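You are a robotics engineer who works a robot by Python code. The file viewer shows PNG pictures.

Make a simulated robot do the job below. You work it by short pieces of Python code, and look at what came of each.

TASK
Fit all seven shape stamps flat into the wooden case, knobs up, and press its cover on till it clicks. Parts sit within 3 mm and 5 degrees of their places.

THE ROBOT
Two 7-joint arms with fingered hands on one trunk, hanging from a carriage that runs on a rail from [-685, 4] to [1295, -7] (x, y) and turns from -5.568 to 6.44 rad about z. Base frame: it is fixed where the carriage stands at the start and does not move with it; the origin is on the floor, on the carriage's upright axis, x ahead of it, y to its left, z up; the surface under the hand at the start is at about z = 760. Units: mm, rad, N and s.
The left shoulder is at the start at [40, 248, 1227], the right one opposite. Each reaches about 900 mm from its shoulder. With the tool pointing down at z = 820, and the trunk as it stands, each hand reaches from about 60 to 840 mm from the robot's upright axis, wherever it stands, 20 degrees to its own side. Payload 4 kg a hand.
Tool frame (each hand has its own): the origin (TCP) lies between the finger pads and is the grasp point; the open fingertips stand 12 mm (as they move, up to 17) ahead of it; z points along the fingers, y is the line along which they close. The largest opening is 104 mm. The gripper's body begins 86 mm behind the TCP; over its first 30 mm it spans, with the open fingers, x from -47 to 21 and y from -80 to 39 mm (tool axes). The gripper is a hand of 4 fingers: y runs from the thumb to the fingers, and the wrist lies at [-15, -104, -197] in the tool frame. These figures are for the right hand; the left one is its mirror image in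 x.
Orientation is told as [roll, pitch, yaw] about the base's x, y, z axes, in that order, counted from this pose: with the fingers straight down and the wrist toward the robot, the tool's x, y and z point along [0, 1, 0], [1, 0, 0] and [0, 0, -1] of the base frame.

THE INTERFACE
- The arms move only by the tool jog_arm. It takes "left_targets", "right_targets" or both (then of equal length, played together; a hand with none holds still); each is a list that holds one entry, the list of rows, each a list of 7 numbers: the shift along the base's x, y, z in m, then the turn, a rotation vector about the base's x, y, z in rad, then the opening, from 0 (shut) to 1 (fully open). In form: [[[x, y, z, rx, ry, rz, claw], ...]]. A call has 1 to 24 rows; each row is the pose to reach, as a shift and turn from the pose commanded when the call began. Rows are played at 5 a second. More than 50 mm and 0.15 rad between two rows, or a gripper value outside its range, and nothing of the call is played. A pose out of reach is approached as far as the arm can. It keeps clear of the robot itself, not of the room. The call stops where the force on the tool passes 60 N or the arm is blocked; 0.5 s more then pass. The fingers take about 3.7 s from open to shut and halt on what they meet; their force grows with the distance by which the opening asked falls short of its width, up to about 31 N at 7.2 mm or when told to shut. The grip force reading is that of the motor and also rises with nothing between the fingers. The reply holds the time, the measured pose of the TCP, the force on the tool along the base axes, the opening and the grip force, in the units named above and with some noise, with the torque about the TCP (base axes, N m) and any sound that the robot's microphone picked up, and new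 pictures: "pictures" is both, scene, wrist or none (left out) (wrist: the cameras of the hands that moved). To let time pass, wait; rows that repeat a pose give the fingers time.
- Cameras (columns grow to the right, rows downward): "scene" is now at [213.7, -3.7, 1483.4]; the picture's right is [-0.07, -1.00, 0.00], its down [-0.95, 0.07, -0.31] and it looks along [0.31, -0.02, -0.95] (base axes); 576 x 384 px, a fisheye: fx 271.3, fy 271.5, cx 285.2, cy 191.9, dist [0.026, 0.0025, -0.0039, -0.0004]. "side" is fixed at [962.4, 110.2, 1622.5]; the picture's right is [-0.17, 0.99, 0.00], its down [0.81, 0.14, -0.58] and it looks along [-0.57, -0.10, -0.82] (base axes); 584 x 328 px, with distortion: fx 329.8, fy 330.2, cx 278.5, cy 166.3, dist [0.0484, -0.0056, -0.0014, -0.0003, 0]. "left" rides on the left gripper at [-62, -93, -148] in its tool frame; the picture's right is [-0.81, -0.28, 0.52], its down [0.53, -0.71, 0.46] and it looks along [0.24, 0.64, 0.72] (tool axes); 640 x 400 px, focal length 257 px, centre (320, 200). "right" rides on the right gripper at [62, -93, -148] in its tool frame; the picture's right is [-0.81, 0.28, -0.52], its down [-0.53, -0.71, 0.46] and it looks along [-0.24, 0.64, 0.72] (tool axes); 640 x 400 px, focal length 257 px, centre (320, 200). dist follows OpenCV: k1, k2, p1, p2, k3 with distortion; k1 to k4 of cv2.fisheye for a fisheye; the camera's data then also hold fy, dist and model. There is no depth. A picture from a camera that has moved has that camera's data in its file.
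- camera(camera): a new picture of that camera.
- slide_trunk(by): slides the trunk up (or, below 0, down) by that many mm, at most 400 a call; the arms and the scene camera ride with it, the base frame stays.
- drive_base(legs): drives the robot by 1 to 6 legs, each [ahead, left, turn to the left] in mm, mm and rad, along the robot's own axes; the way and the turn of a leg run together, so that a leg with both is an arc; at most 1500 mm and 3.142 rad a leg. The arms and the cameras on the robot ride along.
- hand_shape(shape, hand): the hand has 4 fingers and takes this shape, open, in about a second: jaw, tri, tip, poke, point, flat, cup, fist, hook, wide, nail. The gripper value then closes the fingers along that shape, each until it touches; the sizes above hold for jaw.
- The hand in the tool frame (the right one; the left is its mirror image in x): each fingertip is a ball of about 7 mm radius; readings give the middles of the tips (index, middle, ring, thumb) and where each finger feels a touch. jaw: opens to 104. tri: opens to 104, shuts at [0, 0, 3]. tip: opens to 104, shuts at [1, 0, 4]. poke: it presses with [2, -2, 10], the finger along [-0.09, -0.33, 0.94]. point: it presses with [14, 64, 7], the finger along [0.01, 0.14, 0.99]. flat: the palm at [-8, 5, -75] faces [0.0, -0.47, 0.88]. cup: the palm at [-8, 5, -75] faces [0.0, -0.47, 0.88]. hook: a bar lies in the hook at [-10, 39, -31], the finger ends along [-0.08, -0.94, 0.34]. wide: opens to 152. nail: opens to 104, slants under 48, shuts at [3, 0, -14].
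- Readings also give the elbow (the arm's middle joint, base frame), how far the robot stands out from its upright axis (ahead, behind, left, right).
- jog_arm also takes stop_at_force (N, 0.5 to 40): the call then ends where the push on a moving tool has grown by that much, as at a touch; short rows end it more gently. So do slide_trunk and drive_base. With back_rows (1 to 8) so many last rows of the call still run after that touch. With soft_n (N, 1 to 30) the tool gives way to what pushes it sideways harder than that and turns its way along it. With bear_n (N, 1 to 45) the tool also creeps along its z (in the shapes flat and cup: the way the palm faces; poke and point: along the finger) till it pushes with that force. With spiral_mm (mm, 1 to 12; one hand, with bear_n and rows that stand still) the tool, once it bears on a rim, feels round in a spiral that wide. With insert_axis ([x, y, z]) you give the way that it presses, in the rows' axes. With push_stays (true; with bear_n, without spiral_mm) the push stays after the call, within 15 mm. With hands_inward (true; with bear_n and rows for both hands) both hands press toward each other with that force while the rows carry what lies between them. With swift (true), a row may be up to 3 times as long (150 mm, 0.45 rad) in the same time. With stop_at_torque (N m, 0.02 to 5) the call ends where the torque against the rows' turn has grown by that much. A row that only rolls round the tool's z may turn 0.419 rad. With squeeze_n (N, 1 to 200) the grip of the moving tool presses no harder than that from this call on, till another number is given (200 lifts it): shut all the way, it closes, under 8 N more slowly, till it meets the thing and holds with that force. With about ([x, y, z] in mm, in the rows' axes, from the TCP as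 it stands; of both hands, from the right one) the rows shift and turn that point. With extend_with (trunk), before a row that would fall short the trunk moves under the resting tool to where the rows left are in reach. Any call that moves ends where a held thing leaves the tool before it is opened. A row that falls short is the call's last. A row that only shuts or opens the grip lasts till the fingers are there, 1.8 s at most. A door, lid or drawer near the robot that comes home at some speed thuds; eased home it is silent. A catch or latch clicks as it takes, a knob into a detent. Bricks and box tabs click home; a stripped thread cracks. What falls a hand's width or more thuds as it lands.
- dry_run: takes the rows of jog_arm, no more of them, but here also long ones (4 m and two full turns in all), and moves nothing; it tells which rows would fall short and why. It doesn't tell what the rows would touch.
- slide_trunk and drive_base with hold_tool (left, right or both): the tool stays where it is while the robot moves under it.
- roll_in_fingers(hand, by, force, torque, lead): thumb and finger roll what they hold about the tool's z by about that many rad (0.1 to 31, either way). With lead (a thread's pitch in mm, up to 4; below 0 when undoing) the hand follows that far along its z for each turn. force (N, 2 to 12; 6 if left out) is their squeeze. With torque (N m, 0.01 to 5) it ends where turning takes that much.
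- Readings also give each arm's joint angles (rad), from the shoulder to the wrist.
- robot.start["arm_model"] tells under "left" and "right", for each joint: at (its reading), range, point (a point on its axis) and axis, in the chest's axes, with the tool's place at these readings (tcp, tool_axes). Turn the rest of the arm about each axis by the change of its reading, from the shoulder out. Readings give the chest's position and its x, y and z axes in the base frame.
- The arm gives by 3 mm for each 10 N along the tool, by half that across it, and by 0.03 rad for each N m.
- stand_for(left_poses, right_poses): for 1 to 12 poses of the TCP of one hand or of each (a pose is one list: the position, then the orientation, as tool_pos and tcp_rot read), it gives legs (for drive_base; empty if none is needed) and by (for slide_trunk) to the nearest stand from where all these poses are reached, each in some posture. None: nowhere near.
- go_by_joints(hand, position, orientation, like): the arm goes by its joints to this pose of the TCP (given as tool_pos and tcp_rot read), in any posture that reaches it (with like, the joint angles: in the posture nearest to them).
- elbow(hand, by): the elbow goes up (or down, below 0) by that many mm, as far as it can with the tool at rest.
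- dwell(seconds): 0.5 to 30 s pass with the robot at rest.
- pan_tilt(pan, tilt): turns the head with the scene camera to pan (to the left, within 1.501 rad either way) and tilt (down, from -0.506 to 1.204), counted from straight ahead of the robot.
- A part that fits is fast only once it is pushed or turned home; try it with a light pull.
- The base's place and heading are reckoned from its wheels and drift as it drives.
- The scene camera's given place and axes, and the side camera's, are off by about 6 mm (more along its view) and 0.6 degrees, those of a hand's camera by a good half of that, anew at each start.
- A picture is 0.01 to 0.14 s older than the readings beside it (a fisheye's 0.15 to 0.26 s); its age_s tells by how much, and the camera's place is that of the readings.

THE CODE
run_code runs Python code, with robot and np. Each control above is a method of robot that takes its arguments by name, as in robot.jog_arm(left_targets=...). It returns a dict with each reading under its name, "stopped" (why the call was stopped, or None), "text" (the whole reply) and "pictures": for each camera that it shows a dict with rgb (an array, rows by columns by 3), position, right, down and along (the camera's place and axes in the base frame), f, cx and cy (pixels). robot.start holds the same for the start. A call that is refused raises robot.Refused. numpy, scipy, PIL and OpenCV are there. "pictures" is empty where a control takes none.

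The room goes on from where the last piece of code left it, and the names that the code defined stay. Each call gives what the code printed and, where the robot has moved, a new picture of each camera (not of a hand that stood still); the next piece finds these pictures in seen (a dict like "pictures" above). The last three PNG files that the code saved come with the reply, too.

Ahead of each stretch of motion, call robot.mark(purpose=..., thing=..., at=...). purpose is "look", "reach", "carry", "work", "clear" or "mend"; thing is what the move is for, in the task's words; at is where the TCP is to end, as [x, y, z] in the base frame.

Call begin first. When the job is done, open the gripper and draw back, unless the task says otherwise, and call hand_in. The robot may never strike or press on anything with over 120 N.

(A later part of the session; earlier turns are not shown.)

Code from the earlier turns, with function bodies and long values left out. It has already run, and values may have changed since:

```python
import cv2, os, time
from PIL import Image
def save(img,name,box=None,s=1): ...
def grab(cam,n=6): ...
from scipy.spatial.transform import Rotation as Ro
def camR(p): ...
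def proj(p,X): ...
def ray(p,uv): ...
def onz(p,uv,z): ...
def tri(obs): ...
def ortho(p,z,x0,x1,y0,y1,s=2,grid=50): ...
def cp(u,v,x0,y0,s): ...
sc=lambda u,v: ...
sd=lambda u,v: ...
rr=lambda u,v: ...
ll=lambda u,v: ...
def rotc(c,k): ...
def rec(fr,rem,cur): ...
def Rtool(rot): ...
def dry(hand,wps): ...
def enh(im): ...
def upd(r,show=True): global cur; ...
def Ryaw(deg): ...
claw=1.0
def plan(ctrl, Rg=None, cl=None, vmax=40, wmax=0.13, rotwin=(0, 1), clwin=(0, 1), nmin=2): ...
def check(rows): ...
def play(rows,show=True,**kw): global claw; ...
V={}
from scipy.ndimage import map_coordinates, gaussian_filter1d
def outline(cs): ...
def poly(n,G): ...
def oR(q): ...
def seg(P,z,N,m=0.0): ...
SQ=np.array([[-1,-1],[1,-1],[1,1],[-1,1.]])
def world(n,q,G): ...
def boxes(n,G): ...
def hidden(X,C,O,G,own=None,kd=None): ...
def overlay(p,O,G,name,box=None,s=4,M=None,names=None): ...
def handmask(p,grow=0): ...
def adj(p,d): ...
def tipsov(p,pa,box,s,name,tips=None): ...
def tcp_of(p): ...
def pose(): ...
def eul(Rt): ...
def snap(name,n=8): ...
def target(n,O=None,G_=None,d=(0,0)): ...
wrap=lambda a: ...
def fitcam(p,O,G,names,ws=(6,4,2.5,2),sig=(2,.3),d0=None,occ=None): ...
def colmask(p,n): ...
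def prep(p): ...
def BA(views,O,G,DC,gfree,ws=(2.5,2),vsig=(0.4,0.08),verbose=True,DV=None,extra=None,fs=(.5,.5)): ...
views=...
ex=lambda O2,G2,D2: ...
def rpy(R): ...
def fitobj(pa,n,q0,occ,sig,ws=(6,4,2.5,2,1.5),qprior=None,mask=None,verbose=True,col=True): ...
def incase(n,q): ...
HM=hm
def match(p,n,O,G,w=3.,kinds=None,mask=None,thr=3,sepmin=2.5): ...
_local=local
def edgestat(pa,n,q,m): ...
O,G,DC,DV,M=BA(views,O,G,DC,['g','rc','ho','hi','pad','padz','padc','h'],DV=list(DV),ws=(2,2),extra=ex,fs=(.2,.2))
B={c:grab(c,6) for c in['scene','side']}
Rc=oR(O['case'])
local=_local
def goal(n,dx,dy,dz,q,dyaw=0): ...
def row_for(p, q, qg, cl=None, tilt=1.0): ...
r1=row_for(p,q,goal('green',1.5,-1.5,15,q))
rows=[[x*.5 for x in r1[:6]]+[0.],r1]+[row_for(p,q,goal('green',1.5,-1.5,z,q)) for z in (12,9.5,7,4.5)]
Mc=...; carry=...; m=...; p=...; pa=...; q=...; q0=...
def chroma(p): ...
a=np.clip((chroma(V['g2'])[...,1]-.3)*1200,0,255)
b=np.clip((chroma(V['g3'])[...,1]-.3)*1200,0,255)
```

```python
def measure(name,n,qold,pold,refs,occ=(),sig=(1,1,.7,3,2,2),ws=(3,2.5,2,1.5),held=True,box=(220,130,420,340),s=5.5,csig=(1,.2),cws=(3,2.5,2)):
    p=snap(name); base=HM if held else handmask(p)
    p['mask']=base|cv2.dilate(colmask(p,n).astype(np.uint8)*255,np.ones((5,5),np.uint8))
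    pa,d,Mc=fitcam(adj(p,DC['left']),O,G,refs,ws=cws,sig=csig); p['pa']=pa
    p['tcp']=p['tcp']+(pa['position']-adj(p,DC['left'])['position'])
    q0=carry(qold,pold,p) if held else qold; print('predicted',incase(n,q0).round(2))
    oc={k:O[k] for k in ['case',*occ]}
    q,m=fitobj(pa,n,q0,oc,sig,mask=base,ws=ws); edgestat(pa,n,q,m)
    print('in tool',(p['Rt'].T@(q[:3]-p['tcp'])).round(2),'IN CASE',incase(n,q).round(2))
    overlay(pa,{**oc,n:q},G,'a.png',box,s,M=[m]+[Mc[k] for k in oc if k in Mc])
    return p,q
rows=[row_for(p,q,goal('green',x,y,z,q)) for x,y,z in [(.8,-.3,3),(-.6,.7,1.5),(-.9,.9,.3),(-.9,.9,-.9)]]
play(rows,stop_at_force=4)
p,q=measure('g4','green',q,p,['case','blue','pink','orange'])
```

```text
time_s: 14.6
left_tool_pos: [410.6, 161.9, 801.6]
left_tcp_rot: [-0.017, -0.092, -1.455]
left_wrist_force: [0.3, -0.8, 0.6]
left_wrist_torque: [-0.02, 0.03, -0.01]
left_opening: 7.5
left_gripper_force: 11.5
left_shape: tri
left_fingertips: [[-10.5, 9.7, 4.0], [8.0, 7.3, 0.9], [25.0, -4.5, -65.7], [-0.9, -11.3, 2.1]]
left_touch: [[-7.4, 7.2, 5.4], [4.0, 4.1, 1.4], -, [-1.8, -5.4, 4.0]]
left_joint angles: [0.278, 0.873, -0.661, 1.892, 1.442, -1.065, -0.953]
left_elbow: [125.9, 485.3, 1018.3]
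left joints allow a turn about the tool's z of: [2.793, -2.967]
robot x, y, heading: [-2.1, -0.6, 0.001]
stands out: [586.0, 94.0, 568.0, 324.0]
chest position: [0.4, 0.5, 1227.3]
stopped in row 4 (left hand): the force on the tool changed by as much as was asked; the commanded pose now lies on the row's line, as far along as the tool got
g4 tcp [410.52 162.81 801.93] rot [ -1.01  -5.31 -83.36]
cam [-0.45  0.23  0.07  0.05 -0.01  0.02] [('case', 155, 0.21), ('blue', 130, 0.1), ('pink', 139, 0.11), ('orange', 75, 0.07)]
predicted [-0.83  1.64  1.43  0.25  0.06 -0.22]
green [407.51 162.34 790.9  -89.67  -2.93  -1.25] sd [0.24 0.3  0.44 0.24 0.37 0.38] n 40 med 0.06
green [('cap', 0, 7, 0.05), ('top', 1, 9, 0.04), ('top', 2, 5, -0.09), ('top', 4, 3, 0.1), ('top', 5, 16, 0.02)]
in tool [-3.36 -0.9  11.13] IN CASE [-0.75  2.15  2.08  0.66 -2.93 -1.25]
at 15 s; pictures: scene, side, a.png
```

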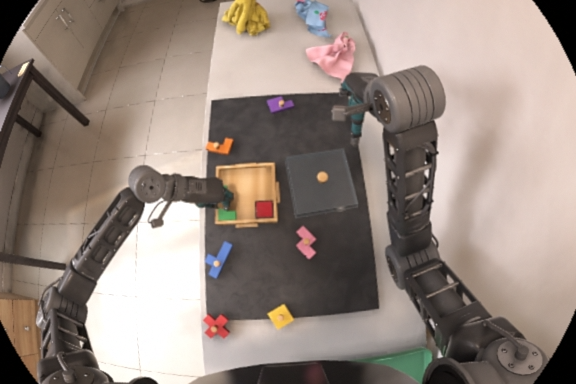

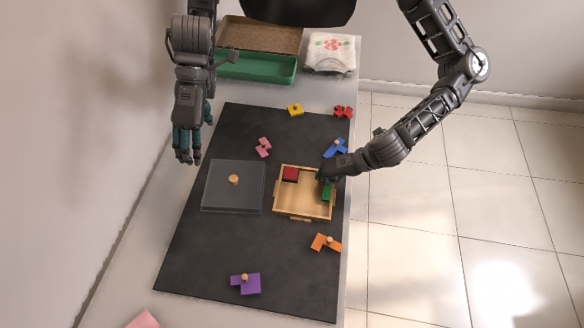

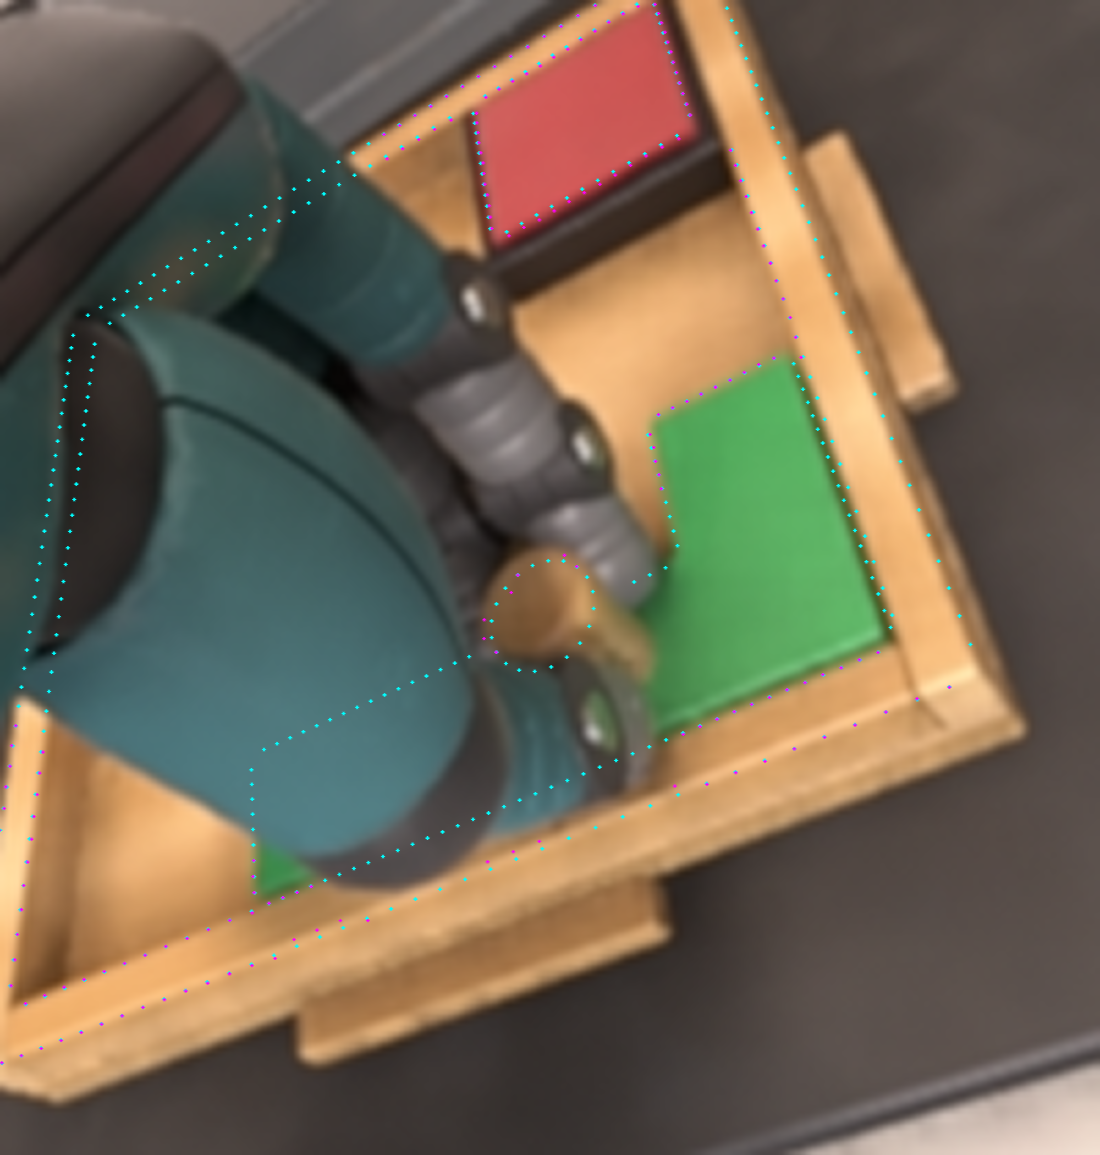

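```python
robot.mark(purpose='clear',thing='green L stamp',at=[411.,162.,840.])
play([[0,0,0,0,0,0,.14],[0,0,0,0,0,0,.27]])
def flatq(n,q,z=-.3): return np.r_[q[:2],O['case'][2]+z,q[3],0,0]
p,q=measure('g5','green',goal('green',-.7,.7,-.3,q),p,['case','blue','pink','orange'],held=False,sig=(1,1,1,2,.1,.1))
```

```text
time_s: 16.1
left_tool_pos: [409.4, 162.7, 800.8]
left_tcp_rot: [-0.015, -0.092, -1.455]
left_wrist_force: [-0.3, 0.0, 0.1]
left_mean force: [0.11, -0.57, 0.27]
left_wrist_torque: [0.0, 0.03, 0.04]
left_opening: 28.5
left_gripper_force: 0.1
left_shape: tri
left_fingertips: [[-9.7, 21.3, 3.6], [8.0, 20.9, 4.2], [25.5, -6.9, -55.6], [0.4, -22.6, 3.2]]
left_joint angles: [0.274, 0.876, -0.661, 1.895, 1.44, -1.061, -0.951]
left_elbow: [125.9, 485.3, 1018.3]
left joints allow a turn about the tool's z of: [2.793, -2.967]
robot x, y, heading: [-2.1, -0.6, 0.001]
stands out: [586.0, 94.0, 569.0, 324.0]
chest position: [0.3, 0.5, 1227.3]
g5 tcp [409.45 162.83 801.03] rot [ -0.97  -5.39 -83.37]
cam [-0.78 -0.26 -0.52 -0.05  0.02  0.03] [('case', 126, 0.17), ('blue', 131, 0.09), ('pink', 139, 0.11), ('orange', 75, 0.06)]
predicted [-0.7  0.7 -0.3  0.   0.   0. ]
green [407.01 161.08 788.2  -90.23   0.    -0.  ] sd [0.2  0.51 0.85 0.34 0.1  0.1 ] n 26 med 0.03
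green [('top', 0, 16, 0.0), ('top', 1, 1, -1.26), ('top', 5, 9, -0.01)]
in tool [-2.78  0.18 13.85] IN CASE [-1.24  0.89 -0.63  0.09  0.   -0.  ]
at 16 s; pictures: scene, left, side, a.png
```

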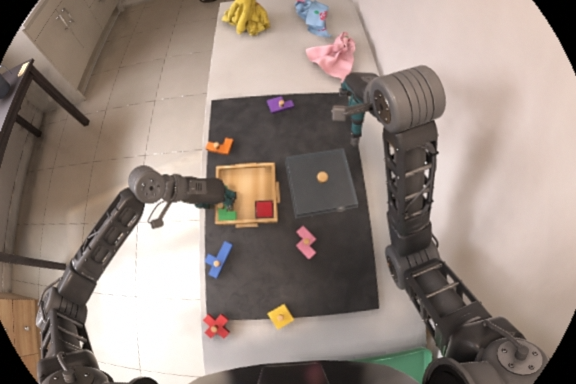

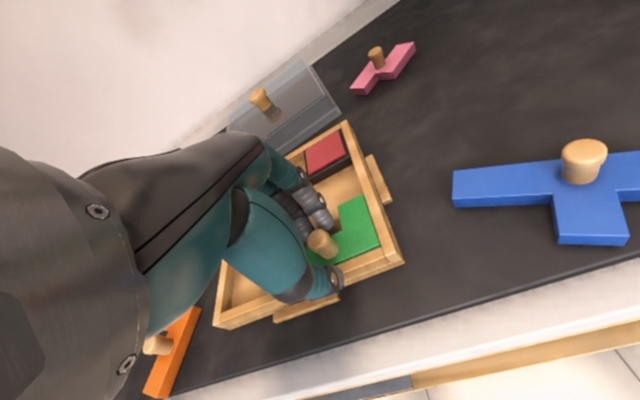

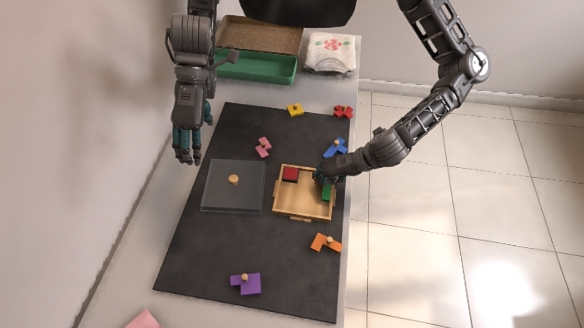

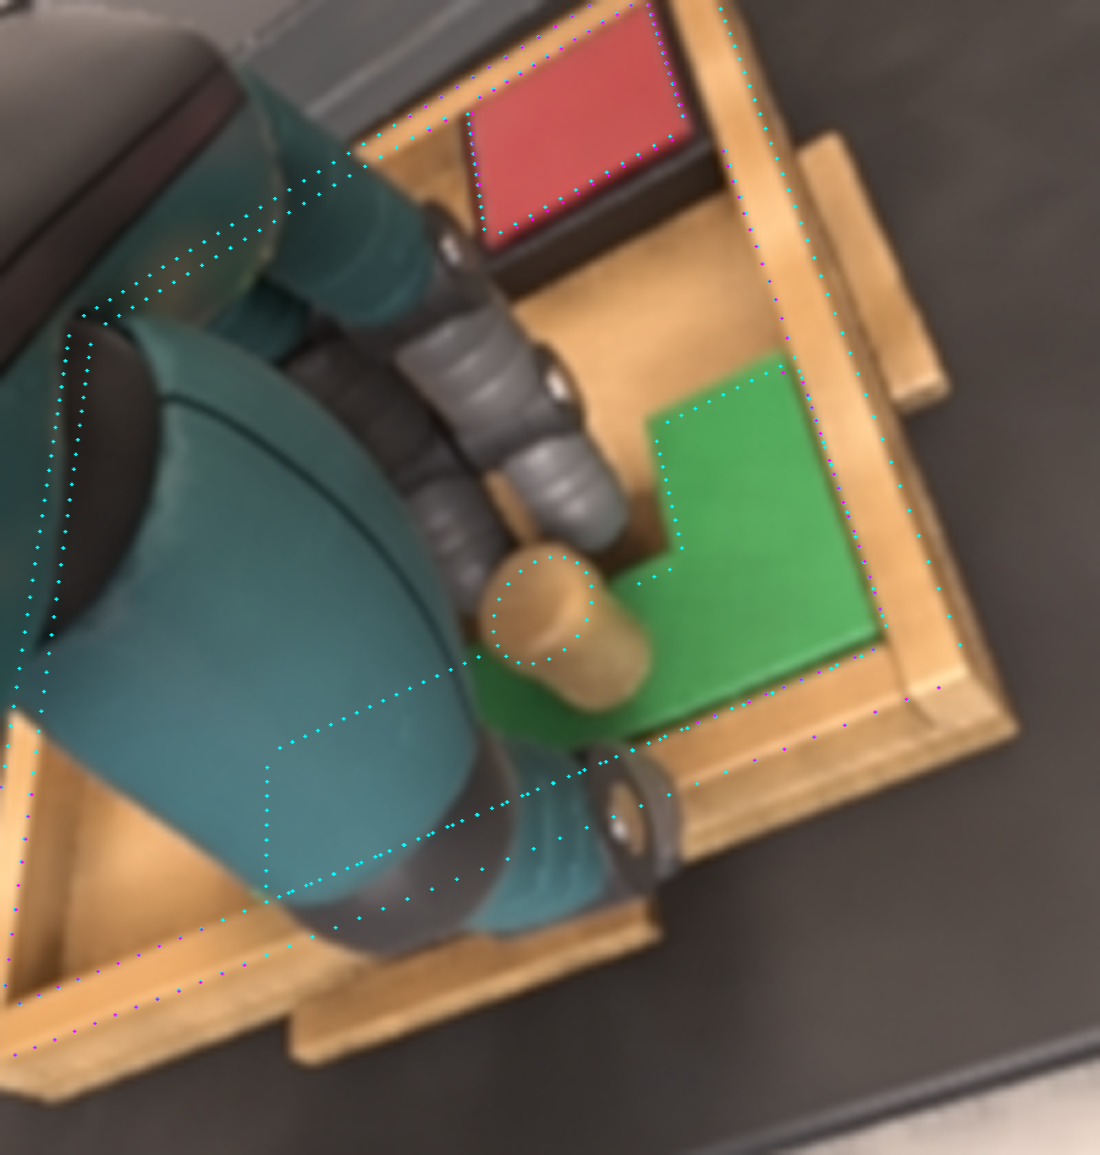

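```python
def handmask(p,grow=0):
    m=np.zeros((400,640),np.uint8)
    cv2.fillPoly(m,[np.array([(0,140),(80,170),(100,155),(240,126),(268,138),(298,162),(308,180),(296,228),(310,250),(313,280),(295,302),(275,298),(222,264),(150,340),(135,400),(0,400)])],255)
    tp=proj(p,p['tips']@p['Rt'].T+p['tcp'])
    for b,t,r in [((290,172),tp[0],12),((272,190),tp[1],12),((285,275),tp[3],16)]:
        cv2.line(m,b,tuple(int(round(x)) for x in t),255,2*(r+grow))
    return m
ZF=2.0
q,m=fitobj(p['pa'],'green',goal('green',-.7,.7,ZF,q),{'case':O['case']},(1,1,2,2,.1,.1),mask=handmask(p),ws=(2.5,2,1.5)); edgestat(p['pa'],'green',q,m); print(incase('green',q).round(2))
O['green']=q
KOFF=np.array([-1.2,.6,14.])
Rg=Ryaw(70); T=O['orange'][:3]-Rg@KOFF; p0,_=pose()
rows=plan([p0+[0,0,90],p0+[0,0,80],T+[0,0,90],T+[0,0,24]],Rg,.33,rotwin=(.1,.93),wmax=.142,clwin=(.1,.3))
print(T,len(rows)); print((np.array(rows)[:,:3]*1000+p0).round(0)[[0,1,2,3,4,-4,-3,-2,-1]]); print(np.linalg.norm(np.diff(np.array(rows)[:,3:6],axis=0),axis=1).max())
if check(rows):
    robot.mark(purpose='reach',thing='orange L stamp',at=[float(x) for x in T])
    play(rows)
    p=snap('o0')
    pa,d,Mc=fitcam(adj(p,DC['left']),O,G,['orange'],ws=(4,3,2),sig=(1.5,.1))
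    print('knob in tool',p['Rt'].T@(O['orange'][:3]-p['tcp']-(pa['position']-adj(p,DC['left'])['position'])),p['Rt'].T@(O['orange'][:3]-p['tcp']))
    overlay(pa,O,G,'a.png',(220,150,460,370),5,M=Mc.values())
```

```text
green [406.35 161.03 791.48 -90.08   0.01  -0.01] sd [0.14 0.37 0.54 0.28 0.1  0.1 ] n 54 med 0.08
green [('cap', 0, 2, 0.86), ('top', 0, 17, 0.08), ('top', 1, 9, -0.03), ('top', 2, 9, 0.94), ('top', 3, 3, -0.1), ('top', 5, 14, -0.02)]
[-1.91  0.83  2.65  0.25  0.01 -0.01]
[591.93313433 180.4296381  796.60724352] 22
[[409. 163. 814.]
 [410. 163. 831.]
 [412. 163. 843.]
 [415. 163. 854.]
 [421. 164. 863.]
 [574. 179. 850.]
 [583. 180. 843.]
 [589. 180. 833.]
 [592. 180. 821.]]
0.14172777152206922
DRY: every row is in reach
time_s: 20.9
left_tool_pos: [593.2, 181.7, 821.4]
left_tcp_rot: [0.001, 0.004, 1.219]
left_wrist_force: [0.1, -1.2, 0.2]
left_wrist_torque: [0.01, 0.03, -0.01]
left_opening: 33.2
left_gripper_force: 0.3
left_shape: tri
left_fingertips: [[-9.5, 24.1, 4.4], [8.3, 23.6, 3.4], [25.5, -6.9, -55.6], [0.2, -24.9, 2.7]]
left_joint angles: [0.56, 0.07, -0.541, 1.351, -0.323, -1.859, 1.564]
left_elbow: [234.7, 251.9, 964.1]
left joints allow a turn about the tool's z of: [3.665, -1.222]
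robot x, y, heading: [-2.1, -0.6, 0.001]
stands out: [631.0, 94.0, 327.0, 324.0]
chest position: [0.1, 0.5, 1227.0]
o0 tcp [592.78 181.25 821.18] rot [ 0.03  0.1  69.78]
cam [-0.99  0.41 -0.47  0.01 -0.02  0.  ] [('orange', 101, 0.28)]
knob in tool [-1.6114528  -0.06414505 39.23438873] [-0.70920466 -0.39050142 38.56948205]
at 21 s; pictures: scene, left, side, a.png
```

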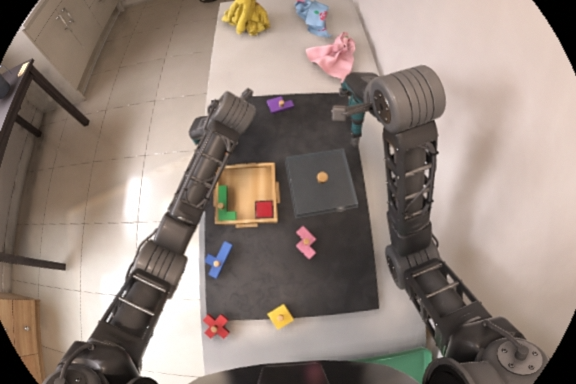

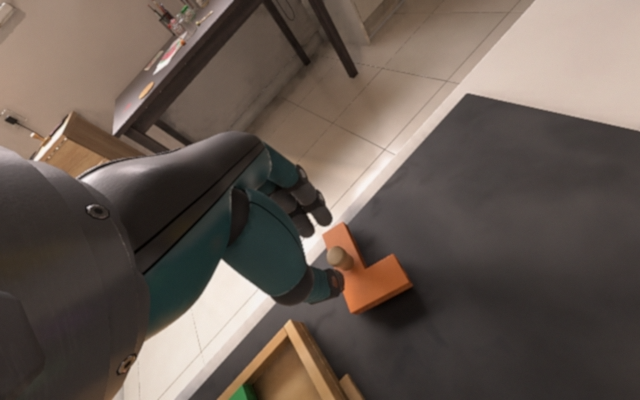

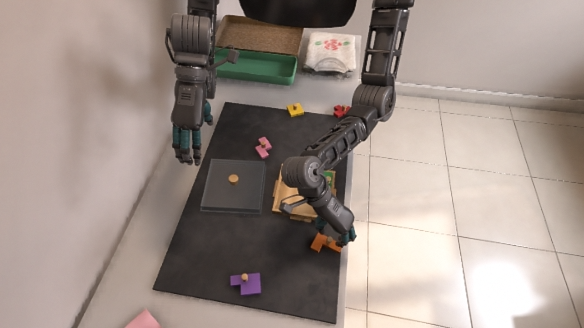

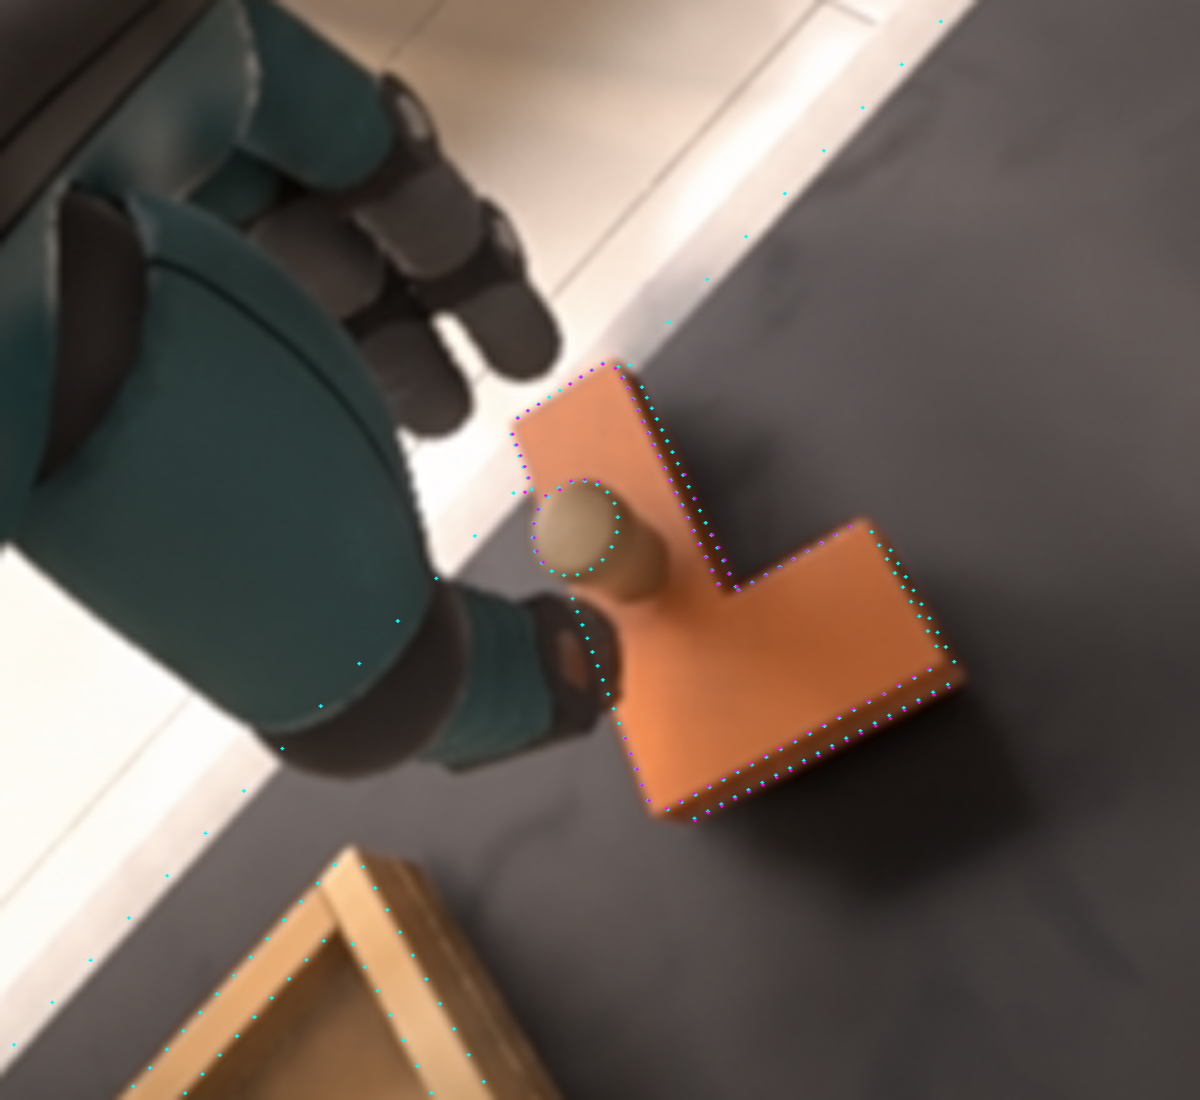

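```python
def grasp(n,p,pa,sq=12,koff=None):
    koff=KOFF if koff is None else koff
    tcp=p['tcp']+(pa['position']-adj(p,DC['left'])['position'])
    sh=O[n][:3]-p['Rt']@koff-tcp; print('shift',sh.round(2))
    rows=[[*(np.r_[sh[:2]*min(1,2*f),sh[2]*f]/1000),0,0,0,c] for f,c in [(.35,.3),(.7,.27),(.92,.24),(1,.2),(1,0),(1,0)]]
    play([[float(x) for x in r] for r in rows],squeeze_n=sq)
def heldfit(name,n,refs=()):
    p=snap(name); pa=adj(p,DC['left'])
    q,m=fitobj(pa,n,O[n],{},[2,2,1,6,1,1],mask=HM,ws=(6,4,2.5,2,1.5),col=False); edgestat(pa,n,q,m)
    print('in tool',(p['Rt'].T@(q[:3]-p['tcp'])).round(2),'moved',(q-O[n]).round(2))
    overlay(pa,{n:q},G,'a.png',(230,150,450,350),5,M=[m]); return p,q
grasp('orange',p,pa)
p,q=heldfit('o1','orange')
```

```text
shift [  0.13  -0.8  -25.23]
time_s: 23.5
left_tool_pos: [592.9, 182.2, 795.9]
left_tcp_rot: [-0.001, 0.002, 1.217]
left_wrist_force: [0.7, -0.7, -0.5]
left_mean force: [-0.36, -0.23, 0.16]
left_wrist_torque: [0.02, 0.02, -0.01]
left_opening: 8.1
left_gripper_force: 12.5
left_shape: tri
left_fingertips: [[-8.2, 11.3, 4.0], [8.5, 10.0, 3.5], [25.9, -7.5, -61.9], [0.1, -10.0, 2.1]]
left_touch: [[-5.8, 6.6, 3.3], [4.7, 6.6, 5.0], -, [-1.3, -4.3, 2.3]]
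left_joint angles: [0.545, 0.059, -0.545, 1.295, -0.332, -1.799, 1.595]
left_elbow: [233.0, 250.9, 961.6]
left joints allow a turn about the tool's z of: [3.491, -1.047]
robot x, y, heading: [-2.1, -0.6, 0.001]
stands out: [631.0, 94.0, 325.0, 324.0]
chest position: [0.3, 0.5, 1227.0]
o1 tcp [592.4  180.28 795.49] rot [-0.15  0.03 69.72]
orange [593.68 182.72 782.4  -17.95  -1.64   0.86] sd [0.16 0.29 0.6  0.31 0.54 0.59] n 64 med 0.22
orange [('bot', 0, 19, 0.22), ('bot', 3, 6, -0.07), ('cap', 0, 1, -0.04), ('top', 0, 19, -0.48), ('top', 2, 9, -0.02), ('top', 3, 4, -0.59), ('top', 5, 6, -0.12)]
in tool [-0.32  2.75 13.08] moved [ 0.41  2.14 -0.2   1.   -1.64  0.86]
at 24 s; pictures: scene, left, side, a.png
```

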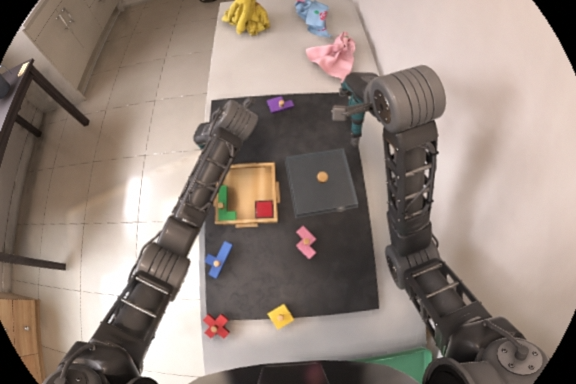

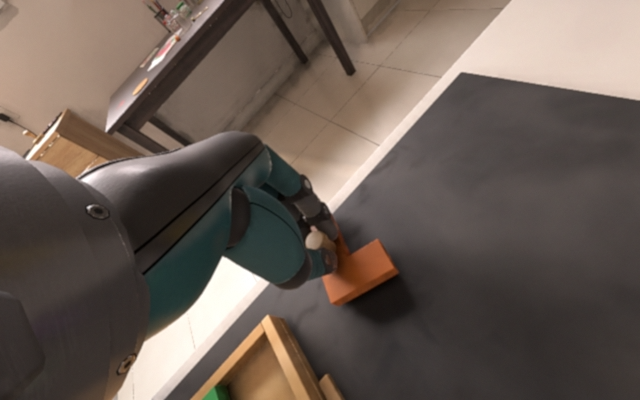

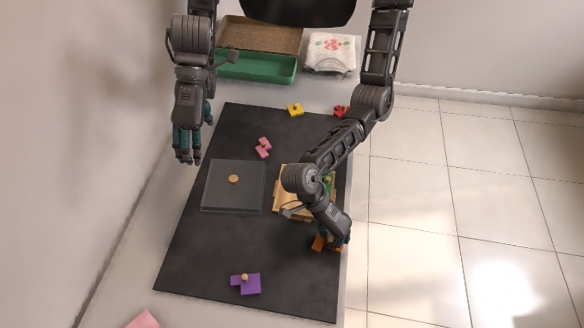

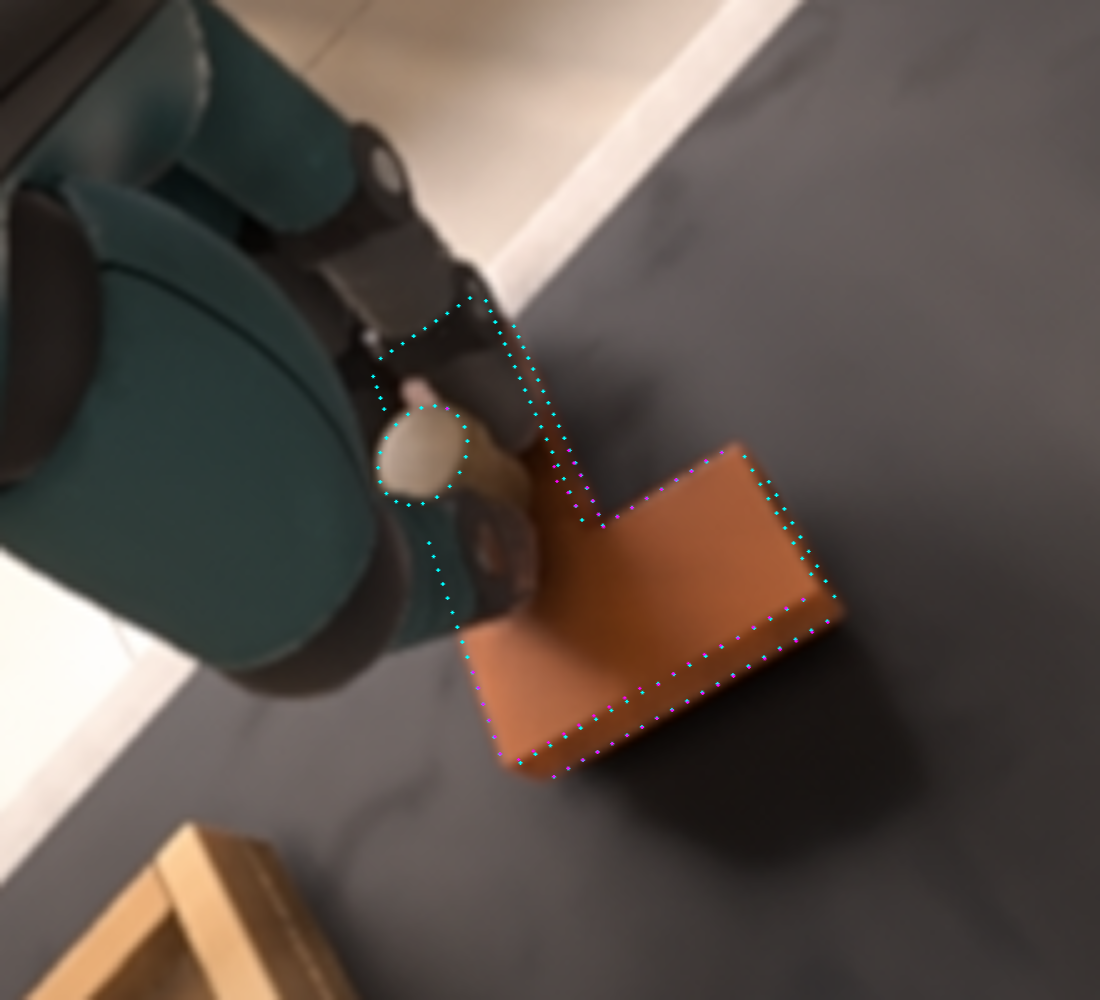

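```python
KOFF=np.array([-.7,2.2,13.5])
def carry_plan(n,p,q,dx=0,dy=0,dz=18,dyaw=None,up=(70,50),rotwin=(.12,.9),ctrl=None):
    qq=q.copy(); qq[4:]=0; qg=goal(n,dx,dy,dz,qq)
    if dyaw is not None: qg[3]+=dyaw
    dR=oR(qg)@oR(qq).T; T=qg[:3]+dR@(p['tcp']-qq[:3]); Rg=dR@p['Rt']; p0,_=pose()
    rows=plan([p0+[0,0,up[0]*.7],p0+[0,0,up[0]],*(ctrl or []),T+[0,0,up[1]],T],Rg,rotwin=rotwin,wmax=.142)
    a=np.array(rows); print('to',T.round(1),eul(Rg).round(1),len(rows),np.linalg.norm(np.diff(a[:,3:6],axis=0),axis=1).max().round(3)); print((a[:,:3]*1000+p0).round(0).tolist())
    return rows,T
rows,T=carry_plan('orange',p,q,dy=-1)
if check(rows):
    robot.mark(purpose='carry',thing='orange L stamp',at=[float(T[0]),float(T[1]),float(T[2]-16)])
    play(rows)
    p,q=measure('o2','orange',q,p,['case','blue','pink','green'],occ=['green'],sig=(1.5,1.5,1,5,3,3),ws=(6,4,2.5,2,1.5),cws=(4,3,2))
```

```text
to [508.6 136.3 819.9] [ -0.1   0.  -92.7] 23 0.141
[[592.0, 180.0, 809.0], [592.0, 180.0, 817.0], [591.0, 180.0, 823.0], [590.0, 179.0, 829.0], [588.0, 178.0, 835.0], [585.0, 177.0, 840.0], [582.0, 175.0, 845.0], [578.0, 172.0, 849.0], [573.0, 170.0, 851.0], [568.0, 167.0, 854.0], [563.0, 165.0, 855.0], [557.0, 162.0, 856.0], [552.0, 159.0, 856.0], [547.0, 156.0, 856.0], [541.0, 153.0, 855.0], [536.0, 151.0, 854.0], [531.0, 148.0, 852.0], [526.0, 145.0, 849.0], [521.0, 143.0, 846.0], [517.0, 141.0, 843.0], [514.0, 139.0, 838.0], [511.0, 138.0, 833.0], [509.0, 136.0, 820.0]]
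DRY: every row is in reach
time_s: 28.5
left_tool_pos: [507.7, 135.2, 818.9]
left_tcp_rot: [-0.001, -0.001, -1.619]
left_wrist_force: [-0.5, -0.1, -0.2]
left_wrist_torque: [-0.01, 0.02, 0.01]
left_opening: 8.4
left_gripper_force: 11.7
left_shape: tri
left_fingertips: [[-9.2, 10.4, 3.4], [8.5, 10.0, 3.5], [24.9, -6.0, -66.1], [0.6, -10.2, 2.3]]
left_touch: [[-5.8, 7.0, 3.3], [5.6, 6.2, 4.1], -, [-0.7, -5.6, 3.7]]
left_joint angles: [0.613, 0.59, -0.749, 1.522, 1.382, -1.333, -1.094]
left_elbow: [220.9, 411.3, 1007.7]
left joints allow a turn about the tool's z of: [2.269, -2.967]
robot x, y, heading: [-2.1, -0.6, 0.001]
stands out: [585.0, 94.0, 494.0, 324.0]
chest position: [-0.4, 0.1, 1228.0]
o2 tcp [508.26 134.48 819.48] rot [ -0.21  -0.19 -92.72]
cam [ 1.11  0.35 -1.12 -0.03 -0.21  0.13] [('case', 214, 0.14), ('blue', 31, 0.13), ('pink', 127, 0.1), ('green', 118, 0.24)]
predicted [-1.26 -1.59 17.66 -0.06  1.6  -0.25]
orange [507.42 133.67 806.37 178.48   6.23  -4.22] sd [0.28 0.3  0.69 0.39 0.48 0.91] n 66 med 0.1
orange [('bot', 0, 19, 0.09), ('bot', 3, 7, -0.07), ('cap', 0, 1, 0.37), ('top', 0, 19, -0.07), ('top', 2, 9, 0.01), ('top', 3, 5, -0.77), ('top', 5, 6, -0.19)]
in tool [ 0.23  2.08 13.19] IN CASE [-0.68 -0.95 17.54 -1.2   6.23 -4.22]
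at 29 s; pictures: scene, left, side, a.png
```

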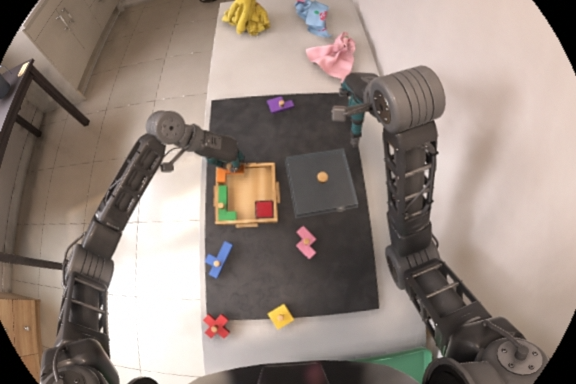

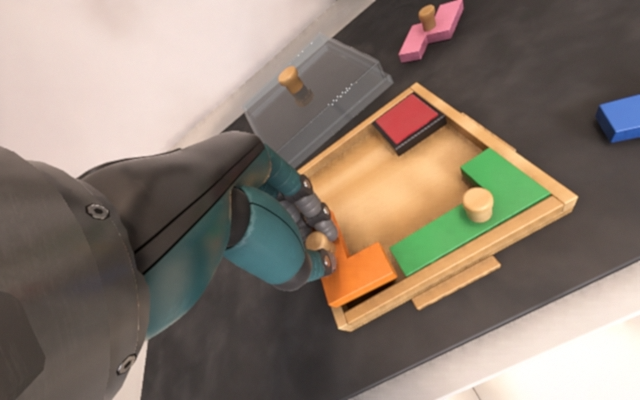

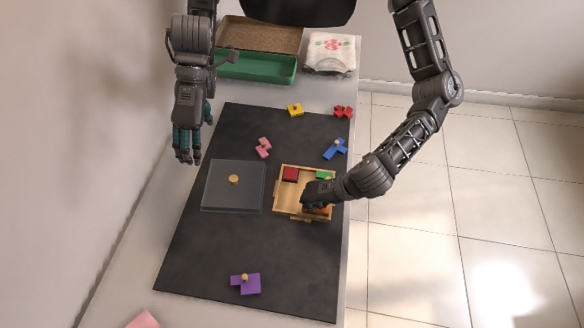

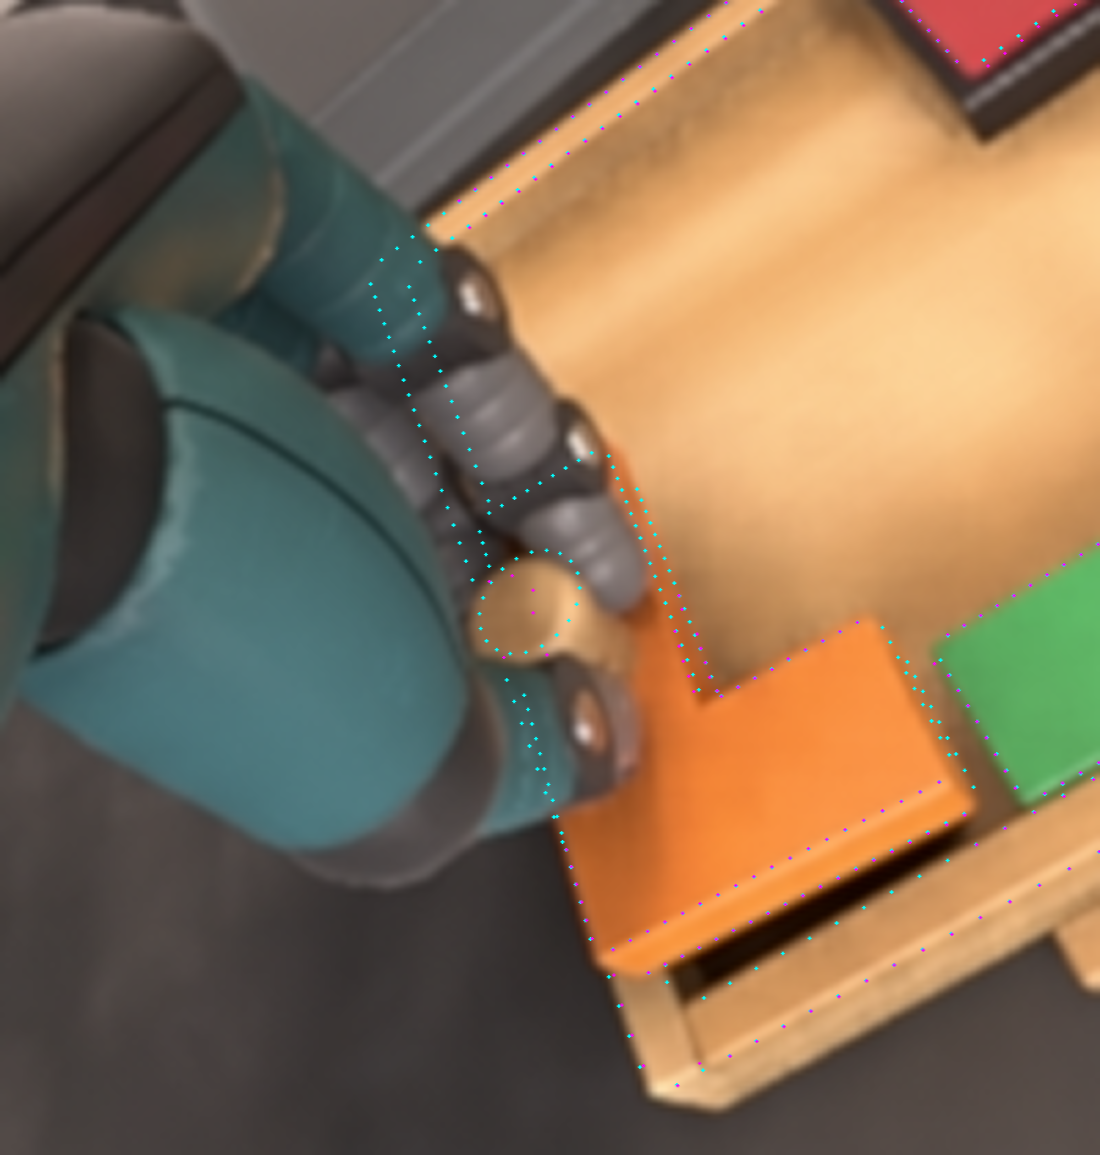

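```python
z=lambda k,b,s:cv2.resize(V[k]['rgb'][b[1]:b[3],b[0]:b[2]],None,fx=s,fy=s,interpolation=cv2.INTER_CUBIC)
Image.fromarray(z('o2',(295,200,425,335),9)).save('a.png')
Image.fromarray(np.hstack([z('g3',(550,130,640,260),8),z('g2',(140,325,230,400),8).repeat(1,0).__array__().tolist() and np.pad(z('g2',(140,325,230,400),8),((0,440),(0,0),(0,0)))])).save('b.png')
overlay(p['pa'],{k:O[k] for k in['case','green']},G,'c.png',(360,70,590,300),5);
```

```text
at 29 s; pictures: a.png, b.png, c.png
```

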